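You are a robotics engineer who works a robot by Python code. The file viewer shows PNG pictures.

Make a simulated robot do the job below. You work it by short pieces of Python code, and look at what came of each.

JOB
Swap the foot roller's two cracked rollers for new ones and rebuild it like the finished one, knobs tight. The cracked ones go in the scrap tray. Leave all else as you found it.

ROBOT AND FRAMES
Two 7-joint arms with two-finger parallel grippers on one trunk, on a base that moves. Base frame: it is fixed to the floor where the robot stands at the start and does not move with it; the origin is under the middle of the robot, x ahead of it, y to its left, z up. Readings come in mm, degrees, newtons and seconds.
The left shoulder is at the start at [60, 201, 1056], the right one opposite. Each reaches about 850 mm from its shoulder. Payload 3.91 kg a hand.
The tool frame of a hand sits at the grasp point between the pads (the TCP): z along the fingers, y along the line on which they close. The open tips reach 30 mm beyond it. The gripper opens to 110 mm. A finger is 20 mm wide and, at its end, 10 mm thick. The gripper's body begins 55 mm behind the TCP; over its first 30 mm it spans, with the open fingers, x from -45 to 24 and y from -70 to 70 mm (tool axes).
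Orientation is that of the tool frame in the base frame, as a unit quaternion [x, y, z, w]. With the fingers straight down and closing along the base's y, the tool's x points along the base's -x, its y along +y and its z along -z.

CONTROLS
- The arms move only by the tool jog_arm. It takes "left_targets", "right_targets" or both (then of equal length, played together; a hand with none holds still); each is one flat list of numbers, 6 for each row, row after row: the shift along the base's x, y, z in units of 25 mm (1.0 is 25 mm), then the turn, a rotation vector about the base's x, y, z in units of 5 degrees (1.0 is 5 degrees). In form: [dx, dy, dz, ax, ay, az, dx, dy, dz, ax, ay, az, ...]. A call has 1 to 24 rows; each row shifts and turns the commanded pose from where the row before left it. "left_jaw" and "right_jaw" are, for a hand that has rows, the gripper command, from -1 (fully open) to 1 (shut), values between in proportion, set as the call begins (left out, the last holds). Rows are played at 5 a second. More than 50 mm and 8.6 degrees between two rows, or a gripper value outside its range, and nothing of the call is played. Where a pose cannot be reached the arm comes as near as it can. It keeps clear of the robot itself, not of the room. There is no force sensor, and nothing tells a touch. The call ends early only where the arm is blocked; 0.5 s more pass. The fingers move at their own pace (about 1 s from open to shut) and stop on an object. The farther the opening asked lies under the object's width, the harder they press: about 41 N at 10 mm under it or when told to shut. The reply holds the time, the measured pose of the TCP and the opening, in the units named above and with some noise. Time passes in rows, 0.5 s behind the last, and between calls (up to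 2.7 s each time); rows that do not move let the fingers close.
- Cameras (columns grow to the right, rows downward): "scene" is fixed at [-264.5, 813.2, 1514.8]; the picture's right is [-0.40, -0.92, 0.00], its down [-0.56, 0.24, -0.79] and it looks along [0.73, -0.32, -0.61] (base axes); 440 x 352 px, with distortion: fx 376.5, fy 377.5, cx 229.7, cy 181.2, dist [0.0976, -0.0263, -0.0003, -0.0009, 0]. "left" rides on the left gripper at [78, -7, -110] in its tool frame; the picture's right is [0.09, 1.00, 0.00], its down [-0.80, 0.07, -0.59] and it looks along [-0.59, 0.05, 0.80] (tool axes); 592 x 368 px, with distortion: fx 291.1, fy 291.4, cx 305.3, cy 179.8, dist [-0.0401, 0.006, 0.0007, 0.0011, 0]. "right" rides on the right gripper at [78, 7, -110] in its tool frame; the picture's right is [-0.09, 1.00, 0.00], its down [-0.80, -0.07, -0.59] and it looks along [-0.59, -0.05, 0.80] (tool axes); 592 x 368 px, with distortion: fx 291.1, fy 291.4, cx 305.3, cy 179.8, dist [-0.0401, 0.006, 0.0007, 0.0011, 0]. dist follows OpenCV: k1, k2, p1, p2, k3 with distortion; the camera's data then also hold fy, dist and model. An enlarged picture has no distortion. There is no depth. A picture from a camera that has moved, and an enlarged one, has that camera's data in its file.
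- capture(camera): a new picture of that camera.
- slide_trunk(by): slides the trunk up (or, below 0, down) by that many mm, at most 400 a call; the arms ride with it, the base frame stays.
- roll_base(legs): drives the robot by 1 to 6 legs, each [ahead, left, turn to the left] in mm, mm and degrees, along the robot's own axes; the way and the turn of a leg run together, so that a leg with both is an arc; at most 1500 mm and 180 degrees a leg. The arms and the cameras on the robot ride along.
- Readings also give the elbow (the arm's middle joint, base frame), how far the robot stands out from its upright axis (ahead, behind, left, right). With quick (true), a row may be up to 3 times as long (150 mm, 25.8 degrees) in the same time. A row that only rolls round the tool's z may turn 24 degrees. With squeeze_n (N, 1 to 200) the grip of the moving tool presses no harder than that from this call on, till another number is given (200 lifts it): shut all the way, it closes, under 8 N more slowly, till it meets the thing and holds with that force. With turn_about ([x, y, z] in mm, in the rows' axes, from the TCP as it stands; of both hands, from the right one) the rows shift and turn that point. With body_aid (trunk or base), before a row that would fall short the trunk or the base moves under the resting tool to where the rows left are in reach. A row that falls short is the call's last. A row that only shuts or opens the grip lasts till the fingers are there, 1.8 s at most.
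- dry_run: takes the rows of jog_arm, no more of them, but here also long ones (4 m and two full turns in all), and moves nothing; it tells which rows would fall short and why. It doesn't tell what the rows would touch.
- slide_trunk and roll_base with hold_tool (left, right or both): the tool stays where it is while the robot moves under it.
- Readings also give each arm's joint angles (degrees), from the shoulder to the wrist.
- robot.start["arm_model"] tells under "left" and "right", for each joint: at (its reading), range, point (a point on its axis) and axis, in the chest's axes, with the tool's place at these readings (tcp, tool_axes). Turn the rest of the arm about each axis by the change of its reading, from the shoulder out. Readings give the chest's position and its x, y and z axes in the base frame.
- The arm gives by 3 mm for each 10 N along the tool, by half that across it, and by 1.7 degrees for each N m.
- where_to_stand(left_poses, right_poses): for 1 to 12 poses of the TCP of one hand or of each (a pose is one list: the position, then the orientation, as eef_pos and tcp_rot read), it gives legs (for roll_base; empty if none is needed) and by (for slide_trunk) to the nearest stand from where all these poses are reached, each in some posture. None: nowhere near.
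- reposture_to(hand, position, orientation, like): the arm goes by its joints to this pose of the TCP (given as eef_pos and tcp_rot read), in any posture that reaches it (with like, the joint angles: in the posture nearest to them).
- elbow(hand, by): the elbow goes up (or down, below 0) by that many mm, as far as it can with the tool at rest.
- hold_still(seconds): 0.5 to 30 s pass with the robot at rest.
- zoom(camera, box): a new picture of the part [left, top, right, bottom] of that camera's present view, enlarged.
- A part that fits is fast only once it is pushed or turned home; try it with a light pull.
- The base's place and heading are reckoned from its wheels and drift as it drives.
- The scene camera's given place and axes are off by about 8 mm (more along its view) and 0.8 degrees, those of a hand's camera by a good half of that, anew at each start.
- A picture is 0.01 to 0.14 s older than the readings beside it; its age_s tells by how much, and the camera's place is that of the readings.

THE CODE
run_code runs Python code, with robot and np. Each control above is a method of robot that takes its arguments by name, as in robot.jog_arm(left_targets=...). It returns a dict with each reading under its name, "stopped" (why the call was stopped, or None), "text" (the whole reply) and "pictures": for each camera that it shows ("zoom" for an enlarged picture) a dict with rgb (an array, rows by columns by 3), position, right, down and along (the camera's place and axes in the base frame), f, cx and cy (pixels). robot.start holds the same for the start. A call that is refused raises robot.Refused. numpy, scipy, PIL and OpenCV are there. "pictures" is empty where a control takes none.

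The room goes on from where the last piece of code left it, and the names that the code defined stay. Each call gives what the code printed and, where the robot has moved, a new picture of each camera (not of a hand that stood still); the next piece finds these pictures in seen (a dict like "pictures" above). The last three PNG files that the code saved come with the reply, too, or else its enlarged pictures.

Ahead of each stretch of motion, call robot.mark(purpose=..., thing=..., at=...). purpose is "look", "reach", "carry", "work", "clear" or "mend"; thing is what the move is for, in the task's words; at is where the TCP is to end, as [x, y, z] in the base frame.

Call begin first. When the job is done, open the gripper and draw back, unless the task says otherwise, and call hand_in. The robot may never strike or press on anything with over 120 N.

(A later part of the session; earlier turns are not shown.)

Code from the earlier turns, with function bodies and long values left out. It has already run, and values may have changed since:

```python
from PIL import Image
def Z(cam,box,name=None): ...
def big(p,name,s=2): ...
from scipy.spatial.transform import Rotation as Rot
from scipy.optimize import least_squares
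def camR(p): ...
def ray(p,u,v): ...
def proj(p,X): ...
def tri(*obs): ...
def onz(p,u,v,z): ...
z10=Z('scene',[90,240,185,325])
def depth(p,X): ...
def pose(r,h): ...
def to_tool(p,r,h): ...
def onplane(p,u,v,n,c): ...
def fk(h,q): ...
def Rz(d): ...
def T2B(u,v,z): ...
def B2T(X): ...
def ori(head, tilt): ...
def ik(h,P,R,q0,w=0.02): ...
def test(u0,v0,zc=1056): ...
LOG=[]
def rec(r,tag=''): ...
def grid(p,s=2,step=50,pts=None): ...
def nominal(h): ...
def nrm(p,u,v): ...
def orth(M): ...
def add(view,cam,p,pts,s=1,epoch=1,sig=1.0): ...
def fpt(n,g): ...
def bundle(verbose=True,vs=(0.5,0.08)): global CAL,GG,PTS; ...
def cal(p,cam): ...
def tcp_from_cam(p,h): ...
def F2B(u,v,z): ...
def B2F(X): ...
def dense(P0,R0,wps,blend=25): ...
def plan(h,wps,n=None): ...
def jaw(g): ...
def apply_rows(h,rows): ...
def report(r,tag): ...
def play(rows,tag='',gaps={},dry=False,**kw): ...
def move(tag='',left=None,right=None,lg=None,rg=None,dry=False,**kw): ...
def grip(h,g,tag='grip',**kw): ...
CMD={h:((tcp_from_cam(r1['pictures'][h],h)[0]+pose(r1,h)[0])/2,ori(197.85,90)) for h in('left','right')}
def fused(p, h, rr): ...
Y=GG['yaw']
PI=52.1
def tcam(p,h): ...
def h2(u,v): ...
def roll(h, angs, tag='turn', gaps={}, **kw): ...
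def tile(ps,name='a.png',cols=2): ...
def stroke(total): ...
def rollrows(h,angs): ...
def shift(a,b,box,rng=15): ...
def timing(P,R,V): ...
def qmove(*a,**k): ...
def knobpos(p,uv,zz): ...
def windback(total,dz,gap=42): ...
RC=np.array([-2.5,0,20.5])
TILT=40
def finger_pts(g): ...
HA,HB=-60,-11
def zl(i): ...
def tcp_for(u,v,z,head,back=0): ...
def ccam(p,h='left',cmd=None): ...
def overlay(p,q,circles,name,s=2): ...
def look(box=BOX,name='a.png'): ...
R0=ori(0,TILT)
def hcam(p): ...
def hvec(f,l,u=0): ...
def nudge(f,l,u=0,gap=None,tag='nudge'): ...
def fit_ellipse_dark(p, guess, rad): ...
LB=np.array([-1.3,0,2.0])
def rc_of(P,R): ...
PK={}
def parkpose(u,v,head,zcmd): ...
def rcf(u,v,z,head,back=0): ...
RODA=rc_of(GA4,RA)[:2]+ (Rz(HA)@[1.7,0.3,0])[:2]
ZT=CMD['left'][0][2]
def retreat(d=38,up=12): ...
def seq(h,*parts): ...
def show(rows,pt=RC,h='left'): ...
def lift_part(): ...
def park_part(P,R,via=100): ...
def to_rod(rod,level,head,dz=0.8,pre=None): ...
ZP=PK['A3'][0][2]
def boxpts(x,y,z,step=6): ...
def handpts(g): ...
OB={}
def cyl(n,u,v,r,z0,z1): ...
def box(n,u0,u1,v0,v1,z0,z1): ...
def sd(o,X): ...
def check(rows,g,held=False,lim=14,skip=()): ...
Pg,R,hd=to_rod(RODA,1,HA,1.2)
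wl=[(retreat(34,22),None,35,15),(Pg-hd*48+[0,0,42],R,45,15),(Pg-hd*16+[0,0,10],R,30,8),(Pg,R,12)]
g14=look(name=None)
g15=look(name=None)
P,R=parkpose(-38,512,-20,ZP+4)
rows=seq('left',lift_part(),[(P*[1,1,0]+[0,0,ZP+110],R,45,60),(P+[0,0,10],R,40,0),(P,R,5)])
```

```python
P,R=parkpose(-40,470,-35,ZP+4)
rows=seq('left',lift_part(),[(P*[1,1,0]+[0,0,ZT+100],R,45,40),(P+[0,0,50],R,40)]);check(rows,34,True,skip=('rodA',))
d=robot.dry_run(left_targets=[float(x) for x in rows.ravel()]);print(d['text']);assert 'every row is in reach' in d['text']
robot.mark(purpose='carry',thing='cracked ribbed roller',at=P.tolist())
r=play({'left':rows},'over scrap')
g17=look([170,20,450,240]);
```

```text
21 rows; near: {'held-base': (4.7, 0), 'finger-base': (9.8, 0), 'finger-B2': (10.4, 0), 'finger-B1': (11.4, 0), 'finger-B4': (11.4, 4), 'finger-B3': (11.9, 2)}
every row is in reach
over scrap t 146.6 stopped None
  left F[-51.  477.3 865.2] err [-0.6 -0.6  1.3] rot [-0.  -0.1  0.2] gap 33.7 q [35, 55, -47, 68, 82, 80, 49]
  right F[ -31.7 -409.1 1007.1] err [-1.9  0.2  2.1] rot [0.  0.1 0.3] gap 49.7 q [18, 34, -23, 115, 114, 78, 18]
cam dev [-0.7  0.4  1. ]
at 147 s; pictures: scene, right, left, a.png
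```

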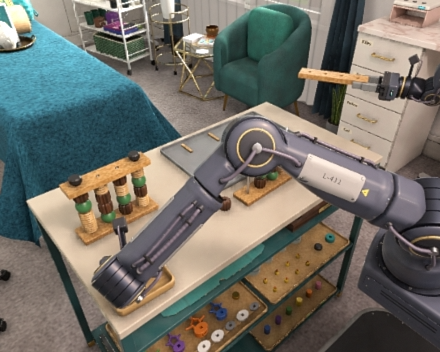

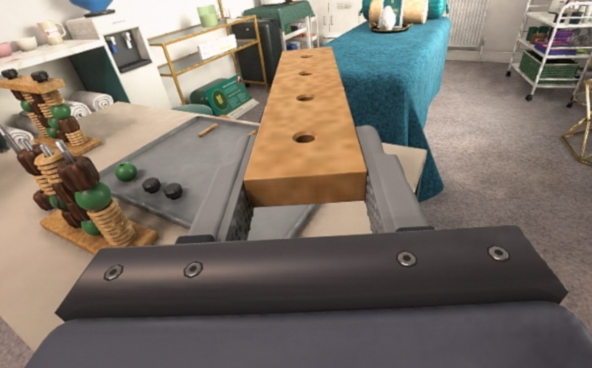

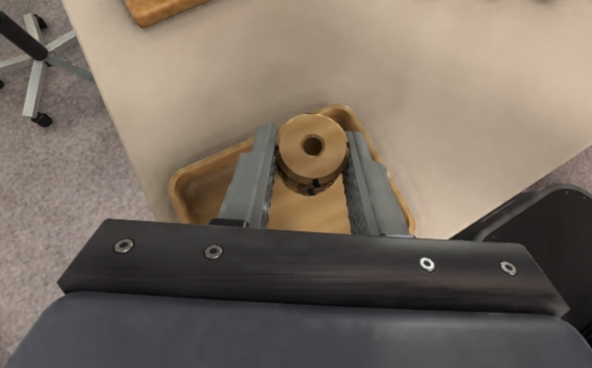

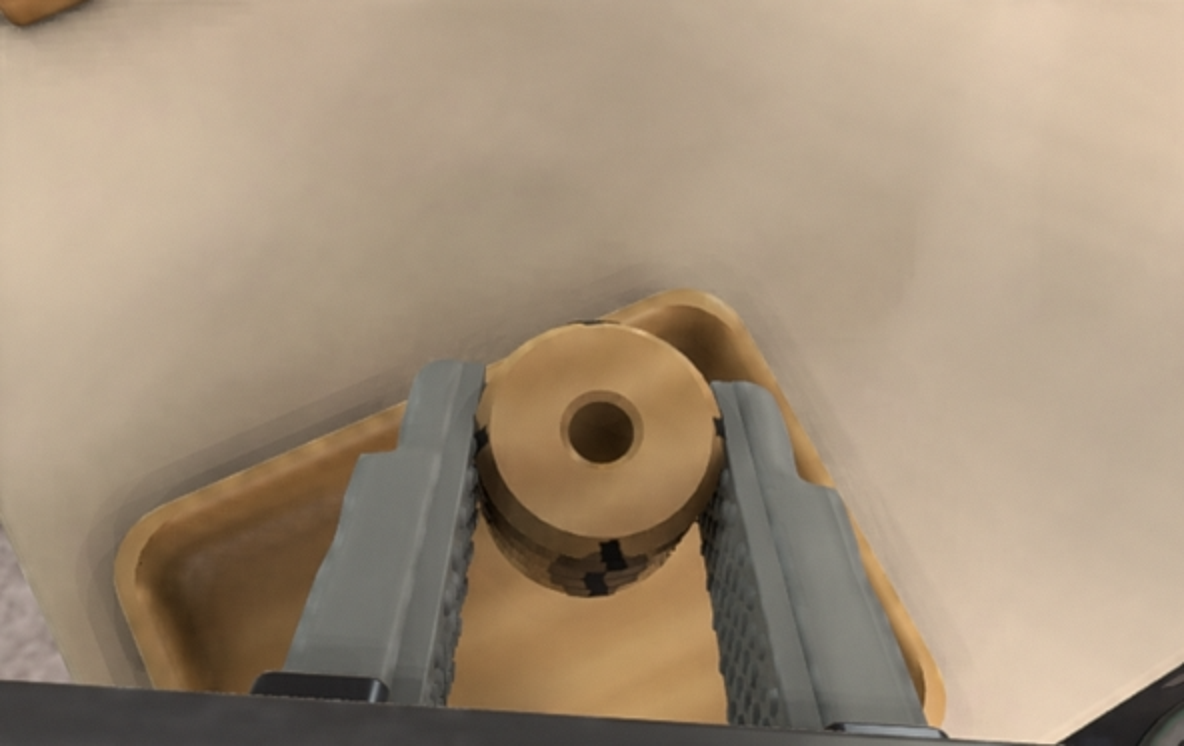

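```python
q=ccam(g17);qs=cal(z10,'scene')
for a,b in(((703,297),(560,110)),((127,550),(142,335)),((937,700),(737,308))):
    X,e=tri((q,*h2(*a)),(qs,*h2(*b)));print(B2F(X),e)
for zz in(802,808):
    print([B2F(onz(q,*h2(*uv),zz)).round() for uv in((700,308),(138,552),(925,700))])
rows=plan('left',[(P+[0,0,10],R,30,0),(P,R,5)])[0];check(rows,44,True)
```

```text
[ -8.64 418.58 805.67] [0.17 0.17]
[  4.68 547.51 801.99] [0.25 0.25]
[-104.39  425.59  807.73] [1.08 1.08]
[array([ -9., 419., 802.]), array([  3., 546., 802.]), array([-104.,  427.,  802.])]
[array([-11., 421., 808.]), array([  1., 544., 808.]), array([-103.,  429.,  808.])]
5 rows; near: {'held-table': (4.9, 4), 'finger-scrap_s2': (6.1, 4), 'finger-table': (10.0, 4), 'body-scrap_s1': (12.8, 4), 'finger-scrap_s3': (13.0, 4)}
at 147 s; pictures: none, as the robot has not moved
```

```python
P,R=parkpose(-44,468,-35,ZP+3.5)
r=move('into scrap',left=[(P+[0,0,14],R,30,0),(P,R,5)])
g18=look(name=None)
robot.mark(purpose='clear',thing='cracked ribbed roller',at=P.tolist())
r=grip('left',43,'release',squeeze_n=200);SCR1=(P,R)
g19=look(name=None);tile([g18,g19])
cyl('scr1',-44,468,17.5,783,818)
RODB=RODA+[-.4,-PI]
Pg,R,hd=to_rod(RODB,4,HB)
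wl=[(CMD['left'][0]+hvec(-14,0,62),None,35,20),(F2B(-75,250,900),ori(Y-22,TILT),45,60),(Pg-hd*62+[0,0,14],R,45,25),(Pg-hd*34+[0,0,4],R,25)]
rows=plan('left',wl)[0];check(rows,43);show(rows)
play({'left':rows},dry=True)
```

```text
into scrap t 148.2 stopped None
  left F[-53.9 477.1 814.3] err [-0.1  1.5  0.9] rot [-0.  -0.1  0.2] gap 33.7 q [38, 60, -46, 66, 85, 79, 45]
  right F[ -31.7 -409.1 1007.1] err [-1.9  0.2  2.1] rot [0.  0.2 0.2] gap 49.7 q [18, 34, -23, 115, 114, 78, 18]
cam dev [-0.1  0.4  2.2]
release t 149.1 stopped None
  left F[-54.  476.7 814.4] err [-0.1  1.1  1. ] rot [-0.  -0.1  0.2] gap 42.5 q [38, 60, -46, 66, 85, 79, 45]
  right F[ -31.8 -409.2 1007. ] err [-1.9  0.1  2. ] rot [0.1 0.2 0.3] gap 49.7 q [18, 34, -23, 115, 114, 78, 18]
cam dev [-0.1  0.1  2.2]
15 rows; near: {'finger-scr1': (4.0, 0), 'finger-B4': (10.3, 14), 'finger-scrap_s2': (10.9, 0), 'finger-scrap_s3': (11.8, 0), 'finger-table': (12.4, 0), 'finger-scrap_s1': (13.2, 0)}
[[-46, 470, 812], [-51, 473, 839], [-56, 458, 864], [-57, 416, 869], [-59, 375, 873], [-60, 333, 878], [-62, 291, 882], [-62, 249, 888], [-62, 208, 894], [-62, 166, 902], [-61, 125, 911], [-61, 83, 919], [-60, 48, 926], [-44, 34, 922], [-33, 32, 918]]
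15 rows; every row is in reach
at 149 s; pictures: scene, left, a.png
```

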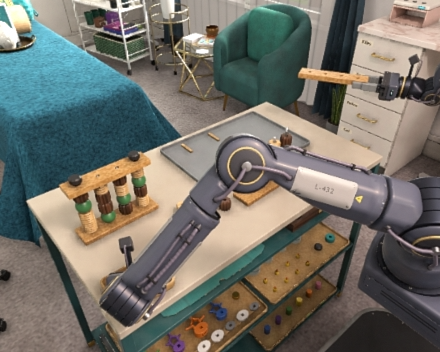

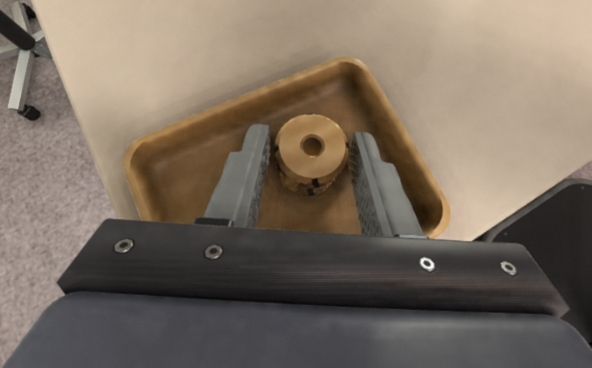

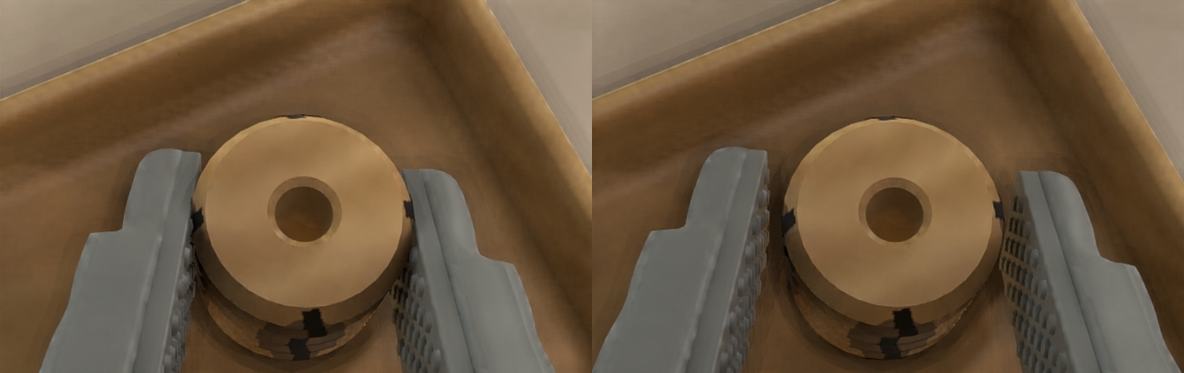

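```python
robot.mark(purpose='reach',thing='top brown roller of the second rod',at=Pg.tolist())
r=play({'left':rows},'to B4 pre')
g20=look([170,0,450,176])
```

```text
to B4 pre t 153.2 stopped None
  left F[-44.5  35.  934.4] err [0.3 1.2 3.6] rot [-0.1  0.   0.2] gap 42.5 q [-52, 46, -53, 129, 160, 30, 29]
  right F[ -31.6 -411.8 1007.5] err [-0.9 -2.3  2.5] rot [0.1 0.1 0.1] gap 49.7 q [18, 34, -23, 115, 114, 78, 18]
cam dev [0.2 1.4 3.1]
at 153 s; pictures: scene, right, left, a.png
```

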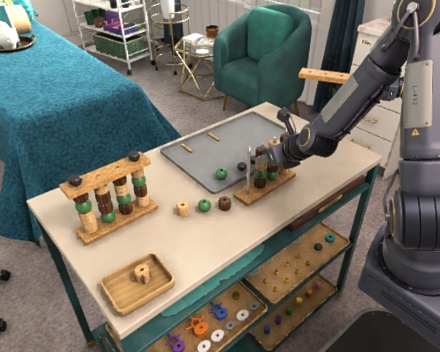

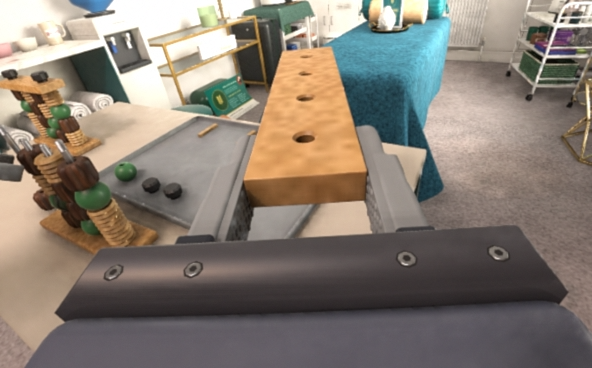

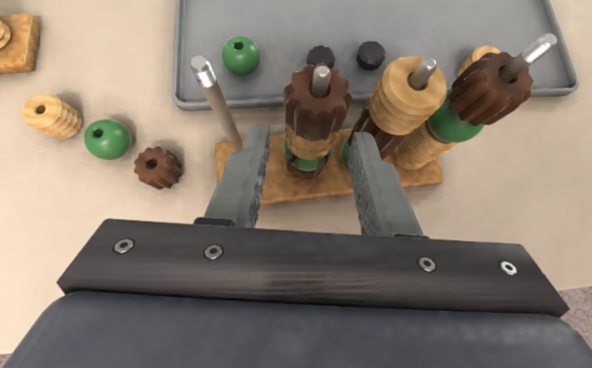

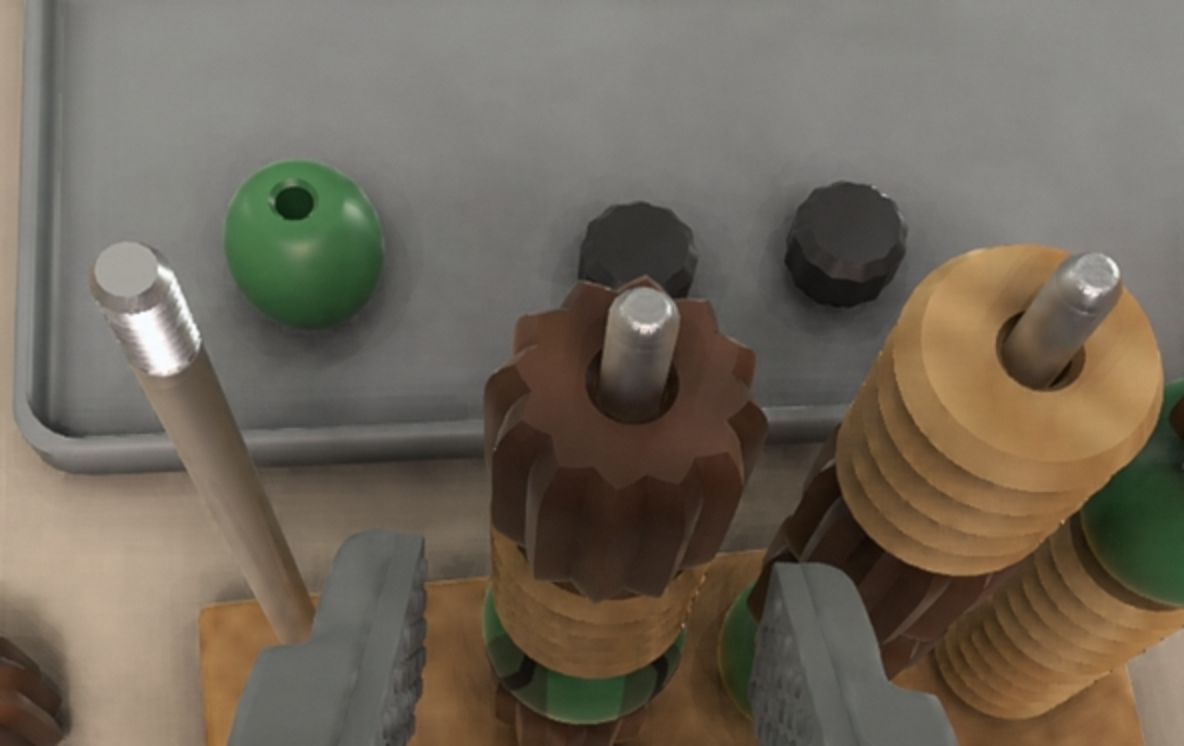

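```python
q=hcam(g20)
zc=B2F(CMD['left'][0]+LB+CMD['left'][1]@RC)[2]+1;print(zc)
for dz in(0,-2):
    A_=onz(q,*h2(125,268),959.3-zc+dz);B_=onz(q,*h2(646,309),945-zc+dz);C_=onz(q,*h2(1097,270),945-zc+dz)
    print(A_,B_,C_,np.linalg.norm((A_-B_)[:2]),np.linalg.norm((C_-B_)[:2]),'holes',onz(q,*h2(632,383),930.5-zc+dz),onz(q,*h2(1042,350),930.5-zc+dz))
print(np.degrees(np.arctan2(*(A_-C_)[:2])))
print(LOG[-1][1]['text'])
```

```text
918.75
[23.66 49.17 40.55] [33.84 -2.27 26.25] [ 43.92 -53.97  26.25] 52.428627419286414 52.67700473837665 holes [33.32 -2.25 11.75] [ 42.75 -53.93  11.75]
[25.02 49.96 38.55] [35.2  -2.44 24.25] [ 45.46 -55.02  24.25] 53.38253348297174 53.57178087651574 holes [34.53 -2.4   9.75] [ 44.1  -54.87   9.75]
-11.016787955589576
t: 153.2
left_eef_pos: [483.2, 371.6, 934.4]
left_tcp_rot: [0.903, 0.074, 0.421, -0.034]
left_finger_gap: 42.5
left_joint angles: [-52.4, 45.6, -53.0, 128.9, 159.8, 29.9, 29.1]
left_elbow: [217.4, 251.0, 1346.2]
right_eef_pos: [649.2, -43.4, 1007.5]
right_tcp_rot: [0.653, 0.271, 0.652, -0.273]
right_finger_gap: 49.7
right_joint angles: [18.1, 34.2, -22.6, 114.7, 113.6, 77.6, 17.9]
right_elbow: [389.9, -172.8, 1299.1]
left joints allow a turn about the tool's z of: [280.0, -150.0]
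trunk travel left (down, up): [-500.0, 90.0]
robot x, y, heading: [50.9, 91.1, 17.8]
stands out: [570.0, 287.0, 298.0, 464.0]
chest position: [54.9, 91.2, 1055.6]
chest axes: [[0.9521, 0.3058, -0.0019], [-0.3058, 0.9521, 0.0008], [0.002, -0.0002, 1.0]]
at 153 s; pictures: none, as the robot has not moved
```

```python
C0=CMD['left'][0].copy()
wl=[(C0+hvec(7,-2.4,-2),None,10,3),(C0+hvec(33.2,-2.4,-4.3),None,12)]
play({'left':plan('left',wl)[0]},dry=True)
r=move('to B4',left=wl)
g21=look([225,75,425,200])
```

```text
4 rows; every row is in reach
to B4 t 154.5 stopped None
  left F[-14.1  24.7 927.4] err [-0.8 -1.   0.9] rot [-0.1 -0.   0. ] gap 42.4 q [-52, 51, -54, 122, 154, 29, 39]
  right F[ -31.7 -411.8 1007.6] err [-1.  -2.3  2.6] rot [0.1 0.1 0.1] gap 49.7 q [18, 34, -23, 115, 114, 78, 18]
cam dev [-0.5 -1.   1.2]
at 155 s; pictures: scene, left, a.png
```

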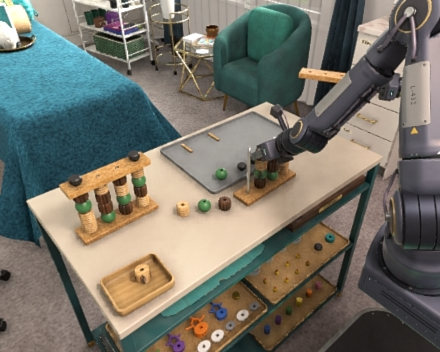

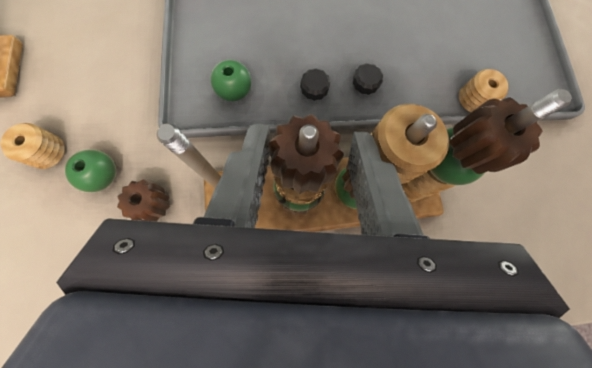

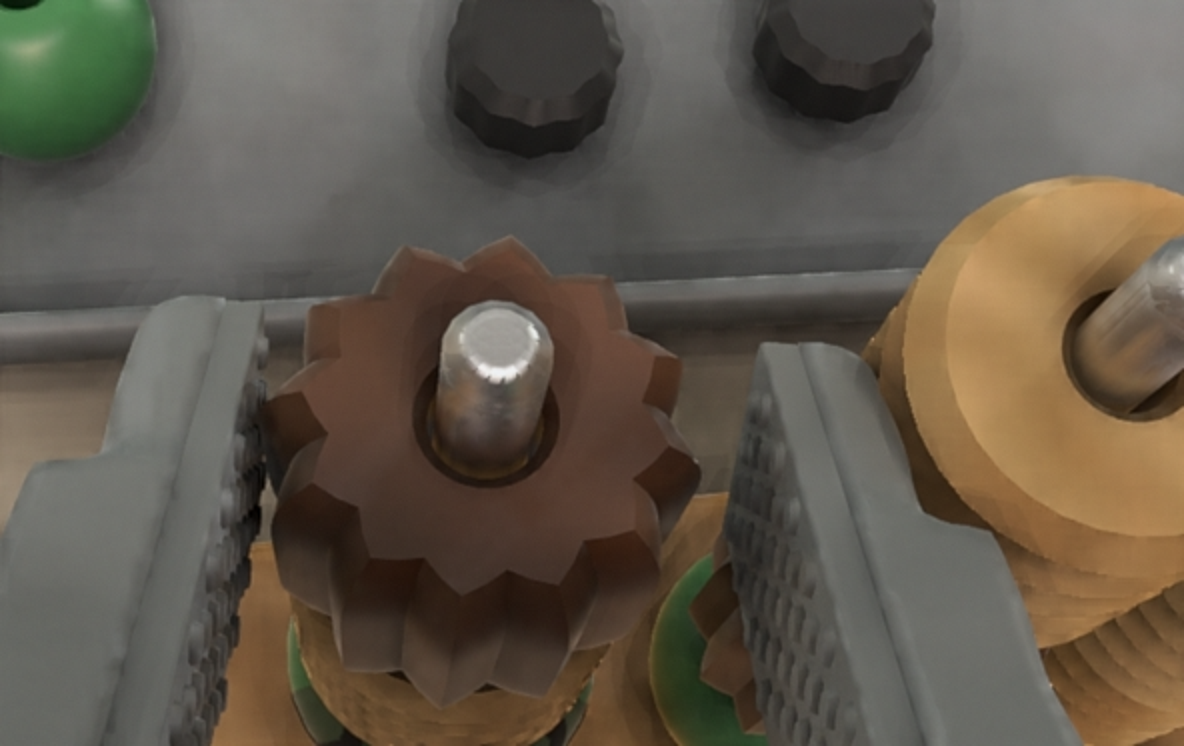

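```python
q=hcam(g21)
print(onz(q,*h2(487,420),17),onz(q,*h2(497,338),31.5),onz(q,*h2(1135,352),17))
print(onz(q,*h2(414,418),17)-onz(q,*h2(560,424),17))
```

```text
[ 0.51  2.44 17.  ] [ 1.32  2.7  31.5 ] [ 10.55 -50.05  17.  ]
[-0.41 11.54  0.  ]
at 155 s; pictures: none, as the robot has not moved
```

```python
r=nudge(0.3,2.5)
g22=look([225,75,425,200],None)
s_=shift(g21,g22,(150,200,330,300),30);print(s_, onz(hcam(g22),487/2-.25+s_[0],420/2-.25+s_[1],17))
Image.fromarray(g22['rgb']).save('a.png')
```

```text
nudge t 155.1 stopped None
  left F[-12.3  25.5 928.2] err [ 0.7 -2.1  1.7] rot [-0.1 -0.   0. ] gap 42.5 q [-53, 52, -56, 122, 152, 30, 42]
  right F[ -31.6 -411.9 1007.3] err [-0.8 -2.4  2.3] rot [0.1 0.1 0.3] gap 49.7 q [18, 34, -23, 115, 114, 78, 18]
cam dev [-1.2 -0.8  0.6]
[15.36  2.44  0.98] [ 0.29 -0.01 17.  ]
at 155 s; pictures: scene, a.png
```

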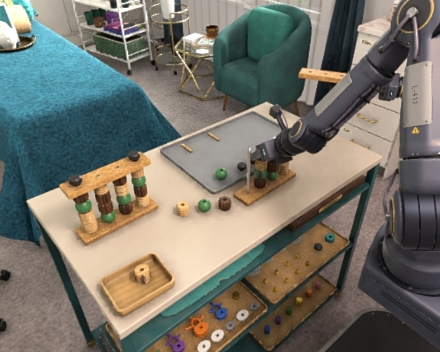

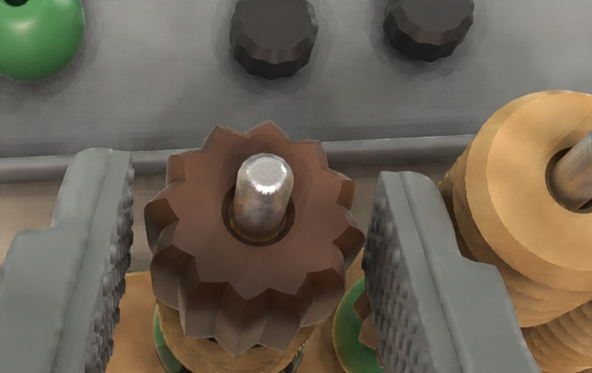

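```python
r=grip('left',0,squeeze_n=30);GB4=CMD['left'][0].copy();g23=look(name=None)
RODB=rc_of(*CMD['left'])[:2];print(RODB)
P,R=parkpose(-33,258,-30,ZP-1)
robot.mark(purpose='carry',thing='top brown roller of the second rod',at=P.tolist())
r=move('lift B4',left=[(GB4+[0,0,56],None,22)])
g24=look([150,60,500,280],'a.png')
Image.fromarray(g23['rgb']).save('b.png')
```

```text
grip t 156.3 stopped None
  left F[-13.1  26.4 929.8] err [-0.4 -1.5  3.3] rot [-0.   0.3  0.1] gap 35.5 q [-53, 52, -56, 122, 151, 29, 42]
  right F[ -31.7 -411.9 1007.5] err [-0.9 -2.4  2.5] rot [0.1 0.2 0.3] gap 49.7 q [18, 34, -23, 115, 114, 78, 18]
cam dev [-0.1 -0.8  2.4]
[ 0.36 25.45]
lift B4 t 157.5 stopped None
  left F[-12.6  28.6 982.1] err [-0.6  0.7 -0.4] rot [-0.   0.3  0.1] gap 35.5 q [-57, 40, -57, 121, 144, 18, 43]
  right F[ -31.6 -411.7 1007.5] err [-0.9 -2.2  2.5] rot [0.1 0.2 0.1] gap 49.7 q [18, 34, -23, 115, 114, 78, 18]
cam dev [-1.1  0.7  0.9]
at 158 s; pictures: scene, left, a.png, b.png
```

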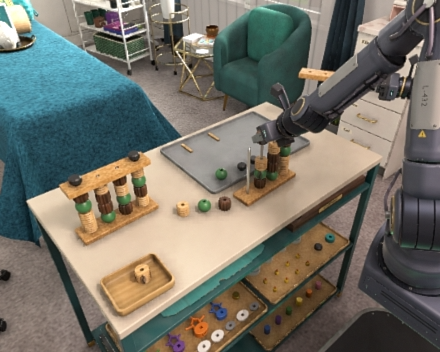

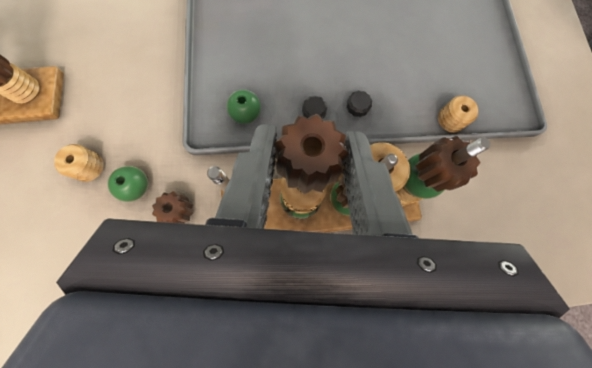

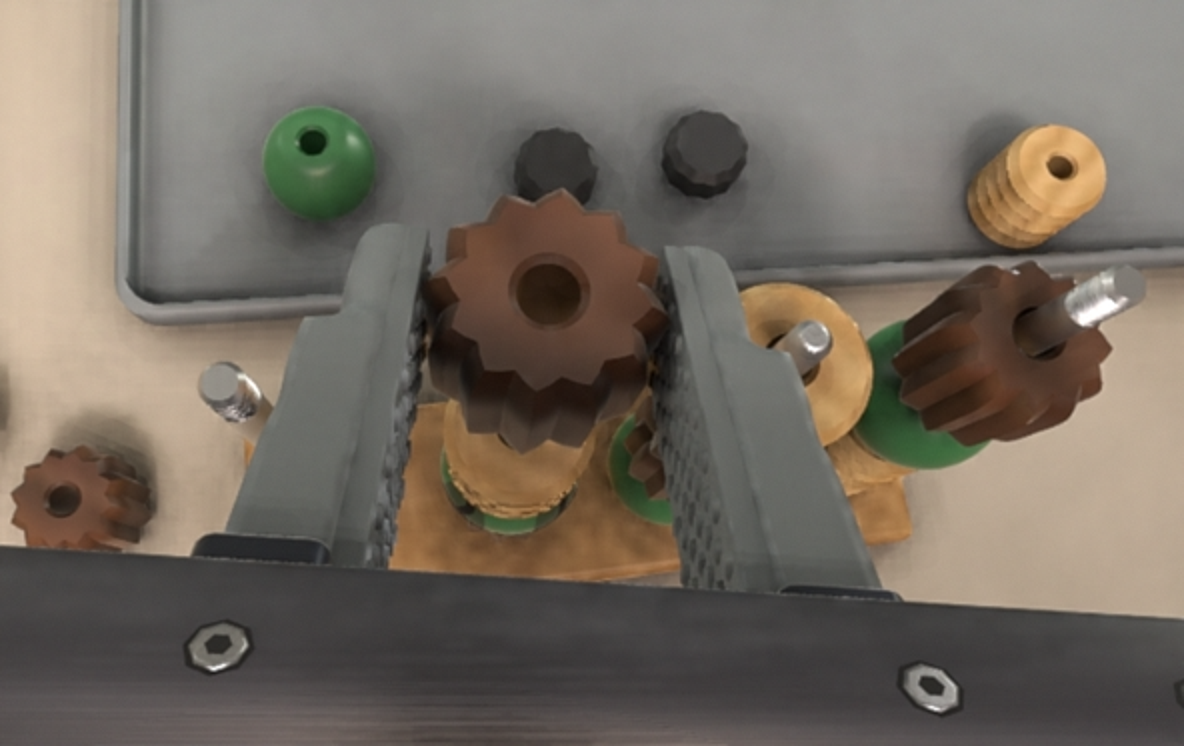

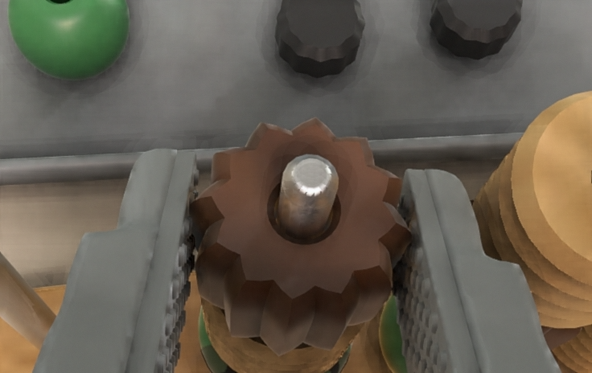

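```python
g25=look([150,60,500,280],None)
print(shift(g24,g25,(20,60,160,220)),shift(g24,g25,(400,40,560,180)),shift(g24,g25,(230,110,320,190)))
Image.fromarray(g25['rgb']).save('b.png')
```

```text
cam dev [-1.1  0.7  0.9]
[-0.  0.  1.] [0. 0. 1.] [ 0. -0.  1.]
at 158 s; pictures: b.png
```

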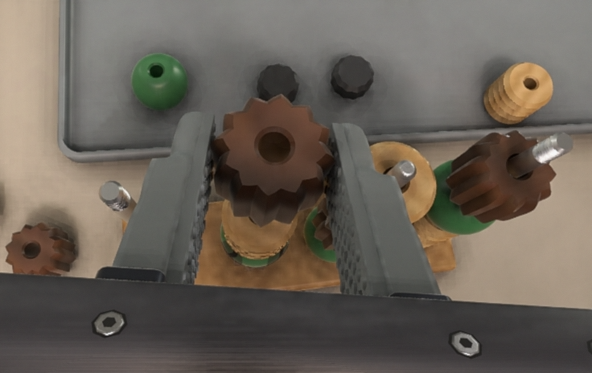

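```python
def tips_B(p,A,C,D,hole,verbose=True):
    q=hcam(p)
    def f(x):
        # x: rod B forward, left, height of the long rods' tips; heading
        d=np.array([-np.sin(np.radians(x[3])),np.cos(np.radians(x[3])),0]);B_=np.array(x[:3]);res=[]
        for uv,k,dz in((A,1,0),(C,-1,-14.3),(D,-2,0)):
            if uv is not None: res+=list(proj(q,B_+d*PI*k+[0,0,dz])-uv)
        return res+[(x[3]-11)*1.0]
    s=least_squares(f,[0,0,-10,11]);H=onz(q,*hole,17)
    if verbose: print('rod',s.x,'res',s.fun,'hole',H,'-> move',s.x[:2]-H[:2])
    return s.x,H
tips_B(g24,h2(218,382),h2(814,336),h2(1128,284),h2(549,291))
r=robot.hold_still(seconds=1.0);report(r,'still')
g26=look([150,60,500,280],None)
print(shift(g24,g26,(20,60,160,220)),shift(g24,g26,(400,40,560,180)),shift(g24,g26,(95,175,122,212),8),shift(g24,g26,(535,125,580,165),8))
```

```text
rod [ 0.54 -0.38 -8.53 10.77] res [ 0.25 -0.32 -0.7   1.31  0.39 -0.89 -0.23] hole [ 0.84  0.03 17.  ] -> move [-0.3  -0.41]
still t 158.5 stopped None
  left F[-12.6  28.4 981.9] err [-0.6  0.5 -0.6] rot [-0.   0.3  0.1] gap 35.5 q [-57, 40, -57, 121, 144, 18, 43]
  right F[ -31.6 -411.8 1007.5] err [-0.9 -2.3  2.5] rot [0.1 0.1 0.1] gap 49.7 q [18, 34, -23, 115, 114, 78, 18]
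cam dev [-1.1  0.6  0.7]
[-0.39  0.06  1.  ] [-0.08  0.08  1.  ] [-0.79 -0.12  0.95] [-0.12  0.08  0.99]
at 159 s; pictures: scene, 228_zoom.png
```

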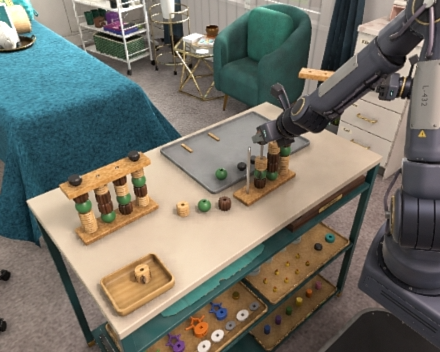

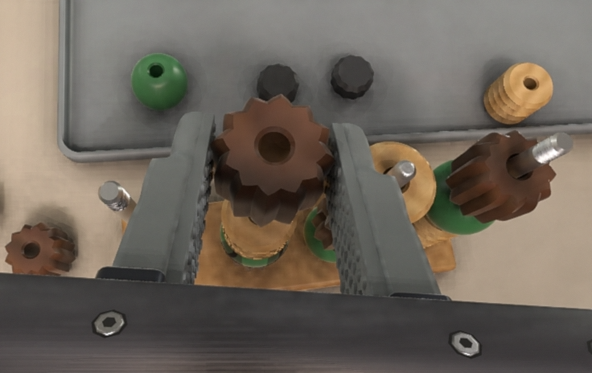

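```python
del OB['B4']
wl=[(CMD['left'][0]+hvec(-14,6,22),None,30,10),(F2B(-50,130,985),None,45,40),(P*[1,1,0]+[0,0,ZT+110],R,45,45),(P+[0,0,10],R,40,0),(P,R,5)]
rows=plan('left',wl)[0];show(rows);check(rows,35.5,True)
d=robot.dry_run(left_targets=[float(x) for x in rows.ravel()]);print(d['text'])
```

```text
[[-5, 29, 979], [-16, 49, 988], [-27, 88, 980], [-35, 129, 969], [-36, 167, 954], [-35, 205, 936], [-34, 240, 915], [-33, 257, 881], [-33, 258, 843], [-33, 258, 816], [-33, 258, 805], [-33, 258, 800], [-33, 258, 796]]
13 rows; near: {'held-table': (-0.1, 12), 'finger-table': (5.0, 12), 'held-rodA': (6.5, 2), 'held-rodB': (10.2, 0)}
every row is in reach
at 159 s; pictures: scene
```

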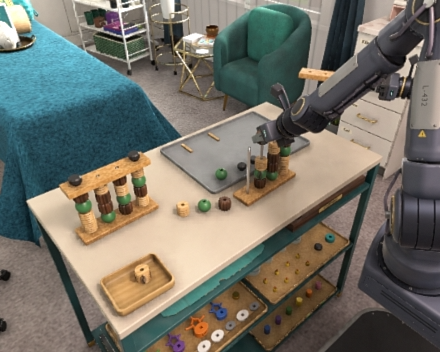

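```python
wl=[(CMD['left'][0]+hvec(-38,4,16),None,35,20),(F2B(-62,130,980),None,45,40),(P*[1,1,0]+[0,0,ZT+100],R,45,45),(P+[0,0,10],R,40,0),(P,R,5)]
rows=plan('left',wl)[0];check(rows,35.5,True)
r=play({'left':rows},'park B4')
g27=look(name=None)
robot.mark(purpose='clear',thing='top brown roller of the second rod',at=P.tolist())
r=grip('left',42.5,'release');PK['B4']=(P,R)
g28=look(name=None);tile([g27,g28])
cyl('pB4',-33,258,18,779,814)
Pg,R,hd=to_rod(RODB,3,HB)
wl=[(retreat(30,25),None,35,20),(Pg-hd*66+[0,0,12],R,45,25),(Pg-hd*30+[0,0,2],R,20)]
rows=plan('left',wl)[0];check(rows,42);show(rows)
play({'left':plan('left',wl+[(Pg,R)])[0]},dry=True)
```

```text
13 rows; near: {'held-table': (-0.1, 12), 'finger-table': (5.0, 12), 'held-rodB': (8.6, 0)}
park B4 t 162.2 stopped None
  left F[-47.1 263.9 811.1] err [-2.7 -1.7  2.2] rot [-0.1  0.3  0. ] gap 35.5 q [8, 55, -47, 107, 108, 63, 26]
  right F[ -32.  -410.8 1007.2] err [-1.6 -1.5  2.2] rot [0.1 0.3 0.1] gap 49.7 q [18, 34, -23, 115, 114, 78, 18]
cam dev [-1.7 -1.7  1.3]
release t 163.0 stopped None
  left F[-45.3 263.  811.5] err [-0.7 -1.9  2.6] rot [-0.2  0.   0.3] gap 42.4 q [8, 55, -47, 107, 108, 63, 26]
  right F[ -32.1 -410.8 1007.2] err [-1.7 -1.5  2.2] rot [0.1 0.2 0.1] gap 49.7 q [18, 34, -23, 115, 114, 78, 18]
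cam dev [-2.4 -1.4  1.2]
10 rows; near: {'finger-pB4': (2.6, 1), 'finger-table': (7.6, 0), 'finger-B3': (8.3, 9), 'finger-C': (13.7, 9)}
[[-39, 262, 806], [-54, 268, 831], [-60, 235, 847], [-61, 192, 857], [-62, 149, 866], [-63, 107, 876], [-64, 66, 885], [-59, 40, 889], [-41, 34, 885], [-29, 31, 881]]
12 rows; every row is in reach
at 163 s; pictures: scene, right, left, a.png
```

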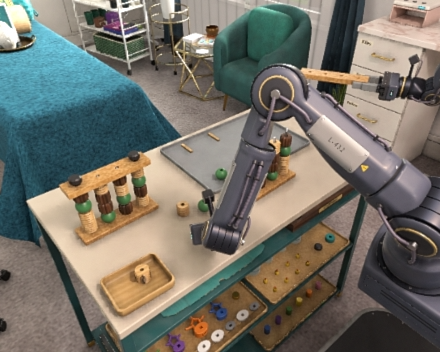

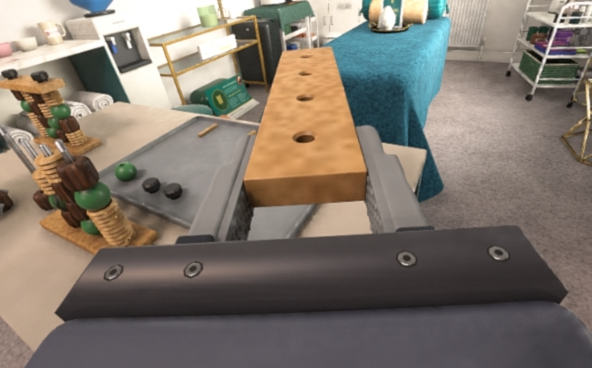

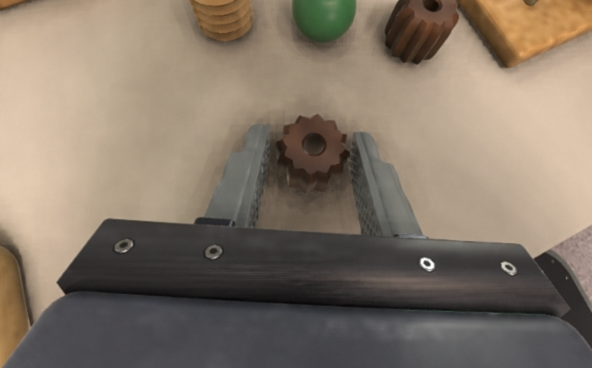

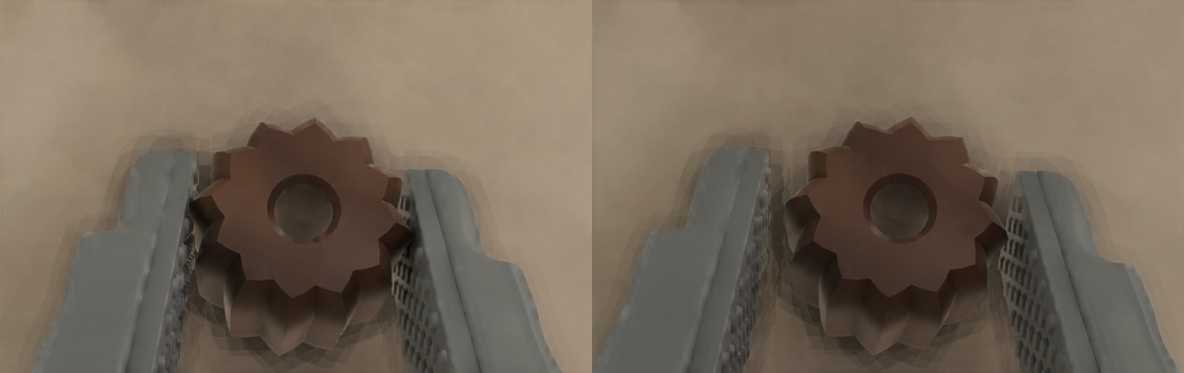

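```python
wl=[(retreat(32,32),None,35,14),(Pg-hd*66+[0,0,12],R,45,25),(Pg-hd*30+[0,0,2],R,14)]
rows=plan('left',wl)[0];check(rows,42)
robot.mark(purpose='reach',thing='ribbed roller of the second rod',at=Pg.tolist())
r=play({'left':rows},'to B3 pre')
g29=look([230,0,430,150])
```

```text
12 rows; near: {'finger-pB4': (3.0, 0), 'finger-table': (7.4, 0), 'finger-B3': (8.3, 11), 'finger-C': (13.7, 11)}
to B3 pre t 166.4 stopped None
  left F[-44.6  32.1 895.6] err [-2.3 -2.2  1.3] rot [-0.2 -0.   0.1] gap 42.4 q [-51, 57, -54, 128, 160, 38, 36]
  right F[ -31.1 -411.7 1006.4] err [-0.4 -2.   1.4] rot [0.1 0.1 0.3] gap 49.7 q [18, 34, -23, 115, 114, 78, 18]
cam dev [-1.3 -2.2 -0.2]
at 166 s; pictures: scene, right, left, a.png
```

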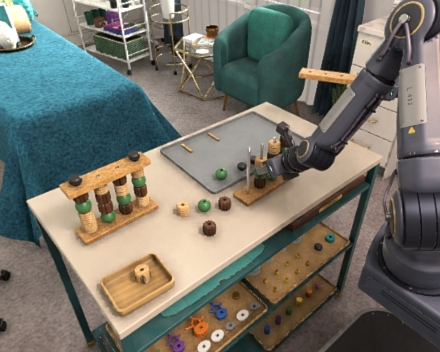

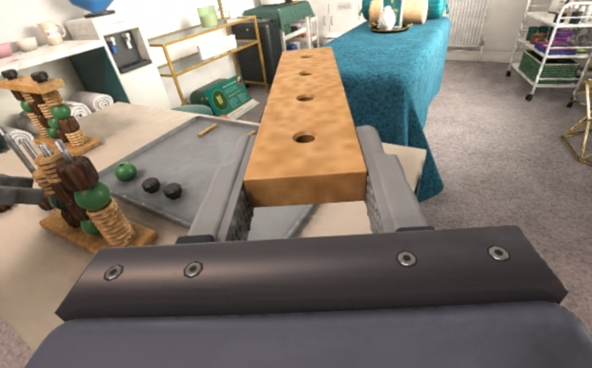

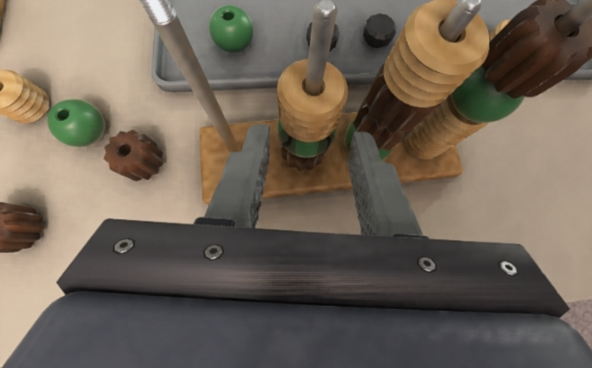

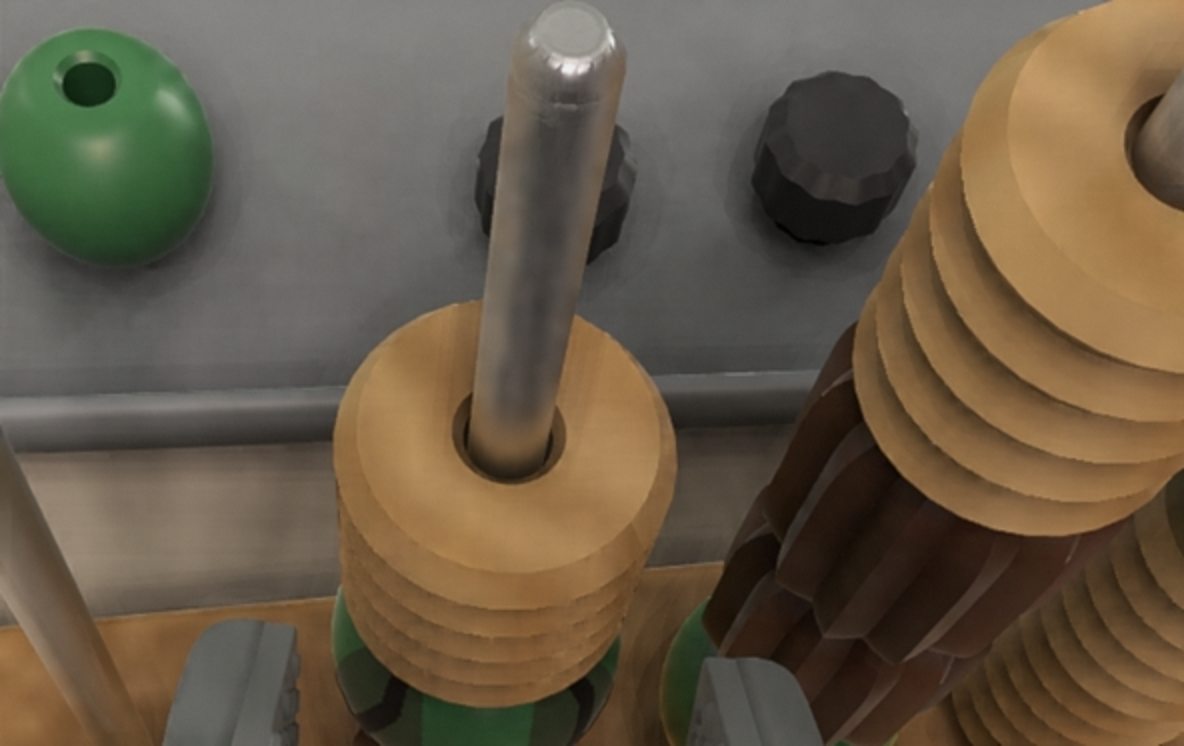

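```python
q=hcam(g29)
X=onz(q,*h2(510,434),15.5);print(X,onz(q,*h2(568,30),15.5+49.5),np.linalg.norm(onz(q,*h2(358,425),15.5)-onz(q,*h2(660,445),15.5)))
C0=CMD['left'][0].copy()
lat=float(np.clip(X[1]*0.7,-1.5,1.5))
r=move('to B3',left=[(C0+hvec(7,lat,-1),None,10,3),(C0+hvec(X[0]-0.3,lat,-1.8),None,11)])
g30=look()
```

```text
[32.17  1.04 15.5 ] [32.56  1.33 65.  ] 30.79304111692301
to B3 t 167.6 stopped None
  left F[-12.   28.5 893.5] err [-1.7 -0.2  1. ] rot [-0.2  0.3  0.4] gap 42.4 q [-50, 59, -54, 122, 156, 35, 41]
  right F[ -31.  -411.7 1006.3] err [-0.3 -2.   1.3] rot [0.1 0.2 0.1] gap 49.7 q [18, 34, -23, 115, 114, 78, 18]
cam dev [-2.4  1.   2.2]
at 168 s; pictures: scene, left, a.png
```

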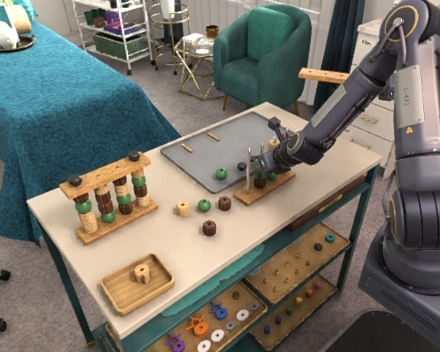

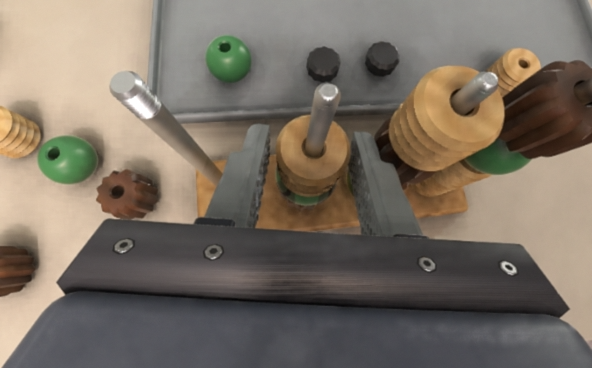

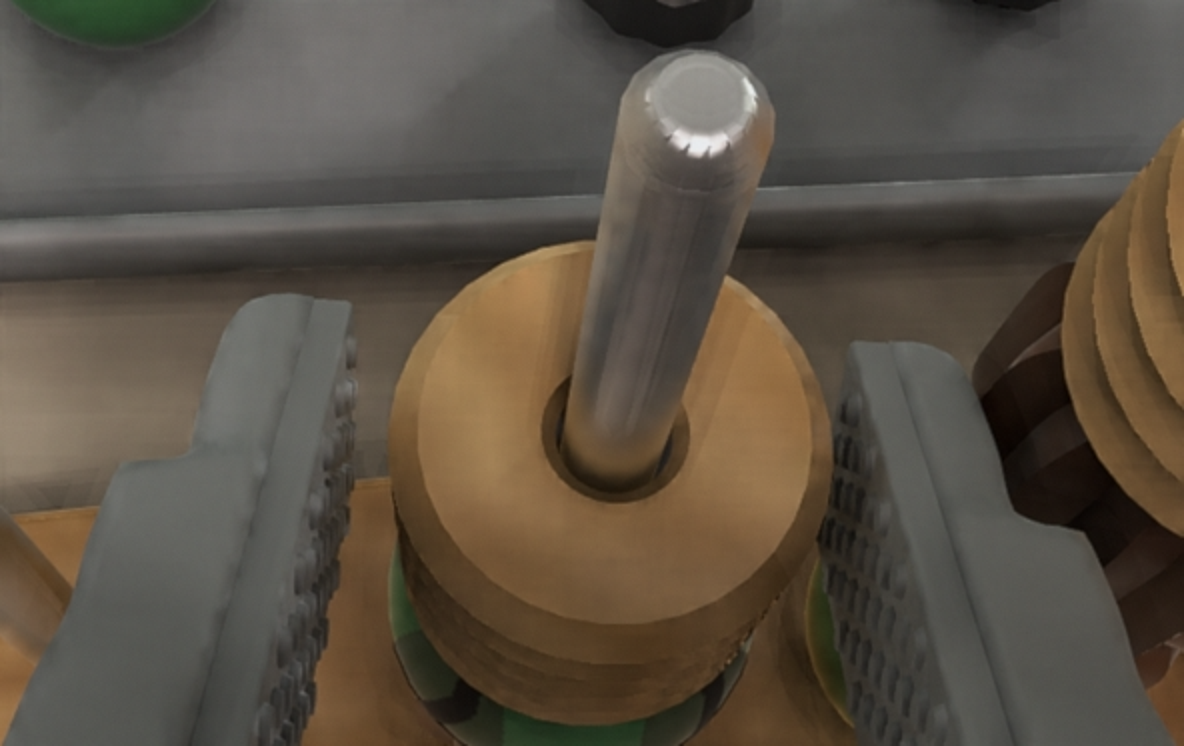

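```python
X=onz(hcam(g30),*h2(616,433),17.5);print(X)
r=grip('left',0,squeeze_n=30);GB3=CMD['left'][0].copy();g31=look(name=None)
print(rc_of(*CMD['left']), zl(3))
del OB['B3']
P,R=parkpose(-63,204,-30,ZP-1.3)
up=[(GB3*[1,1,0]+[0,0,GB4[2]+58],None,24)]
top=up[0][0]
wl=[(top+hvec(-38,4,12),None,35,20),(F2B(-70,110,960),None,45,40),(P*[1,1,0]+[0,0,ZT+80],R,45,45),(P+[0,0,10],R,40,0),(P,R,5)]
rows=seq('left',up,wl);check(rows,34,True,skip=('rodB',));show(rows)
d=robot.dry_run(left_targets=[float(x) for x in rows.ravel()]);print(d['text']);assert 'every row is in reach' in d['text']
robot.mark(purpose='carry',thing='ribbed roller of the second rod',at=P.tolist())
r=play({'left':rows},'park B3')
g32=look(name=None)
robot.mark(purpose='clear',thing='ribbed roller of the second rod',at=P.tolist())
r=grip('left',42.5,'release');PK['B3']=(P,R)
g33=look(name=None);tile([g31,g32,g33])
cyl('pB3',-63,204,17.5,779,814)
```

```text
[-0.52 -0.68 17.5 ]
grip t 169.1 stopped None
  left F[-11.6  28.2 893.6] err [-1.3 -0.3  1.1] rot [-0.3 -0.   0.4] gap 33.6 q [-50, 59, -54, 122, 156, 36, 41]
  right F[ -31.1 -411.7 1006.4] err [-0.4 -2.   1.4] rot [0.1 0.2 0.3] gap 49.7 q [18, 34, -23, 115, 114, 78, 18]
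cam dev [-2.3 -0.6  2.8]
[  2.33  25.8  879.45] 878.45
17 rows; near: {'held-table': (-0.4, 16), 'held-B2': (4.4, 0), 'finger-table': (4.7, 16), 'finger-C': (5.8, 0), 'finger-B2': (9.6, 0), 'finger-pB4': (12.3, 16)}
[[2, 26, 891], [2, 26, 914], [2, 26, 937], [2, 26, 959], [2, 26, 971], [-8, 29, 975], [-31, 39, 980], [-45, 71, 966], [-55, 107, 946], [-59, 140, 925], [-61, 173, 902], [-63, 198, 873], [-63, 204, 838], [-63, 204, 814], [-63, 204, 805], [-63, 204, 800], [-63, 204, 796]]
every row is in reach
park B3 t 172.8 stopped None
  left F[-76.2 211.8 810.2] err [-2.5  0.4  1.6] rot [-0.1 -0.1  0.3] gap 33.6 q [-1, 57, -50, 119, 117, 67, 19]
  right F[ -31.8 -410.2 1007. ] err [-1.6 -0.9  2. ] rot [0.1 0.3 0.2] gap 49.7 q [18, 34, -23, 115, 114, 78, 18]
cam dev [-2.4 -0.5  1.2]
release t 174.2 stopped None
  left F[-76.4 212.  808.5] err [-2.7  0.5 -0.1] rot [-0.1 -0.1  0.3] gap 42.6 q [-1, 57, -50, 119, 117, 67, 19]
  right F[ -31.9 -410.2 1007. ] err [-1.7 -0.9  2. ] rot [0.  0.1 0.2] gap 49.7 q [18, 34, -23, 115, 114, 78, 18]
cam dev [-2.3  0.  -0. ]
at 174 s; pictures: scene, right, left, a.png
```

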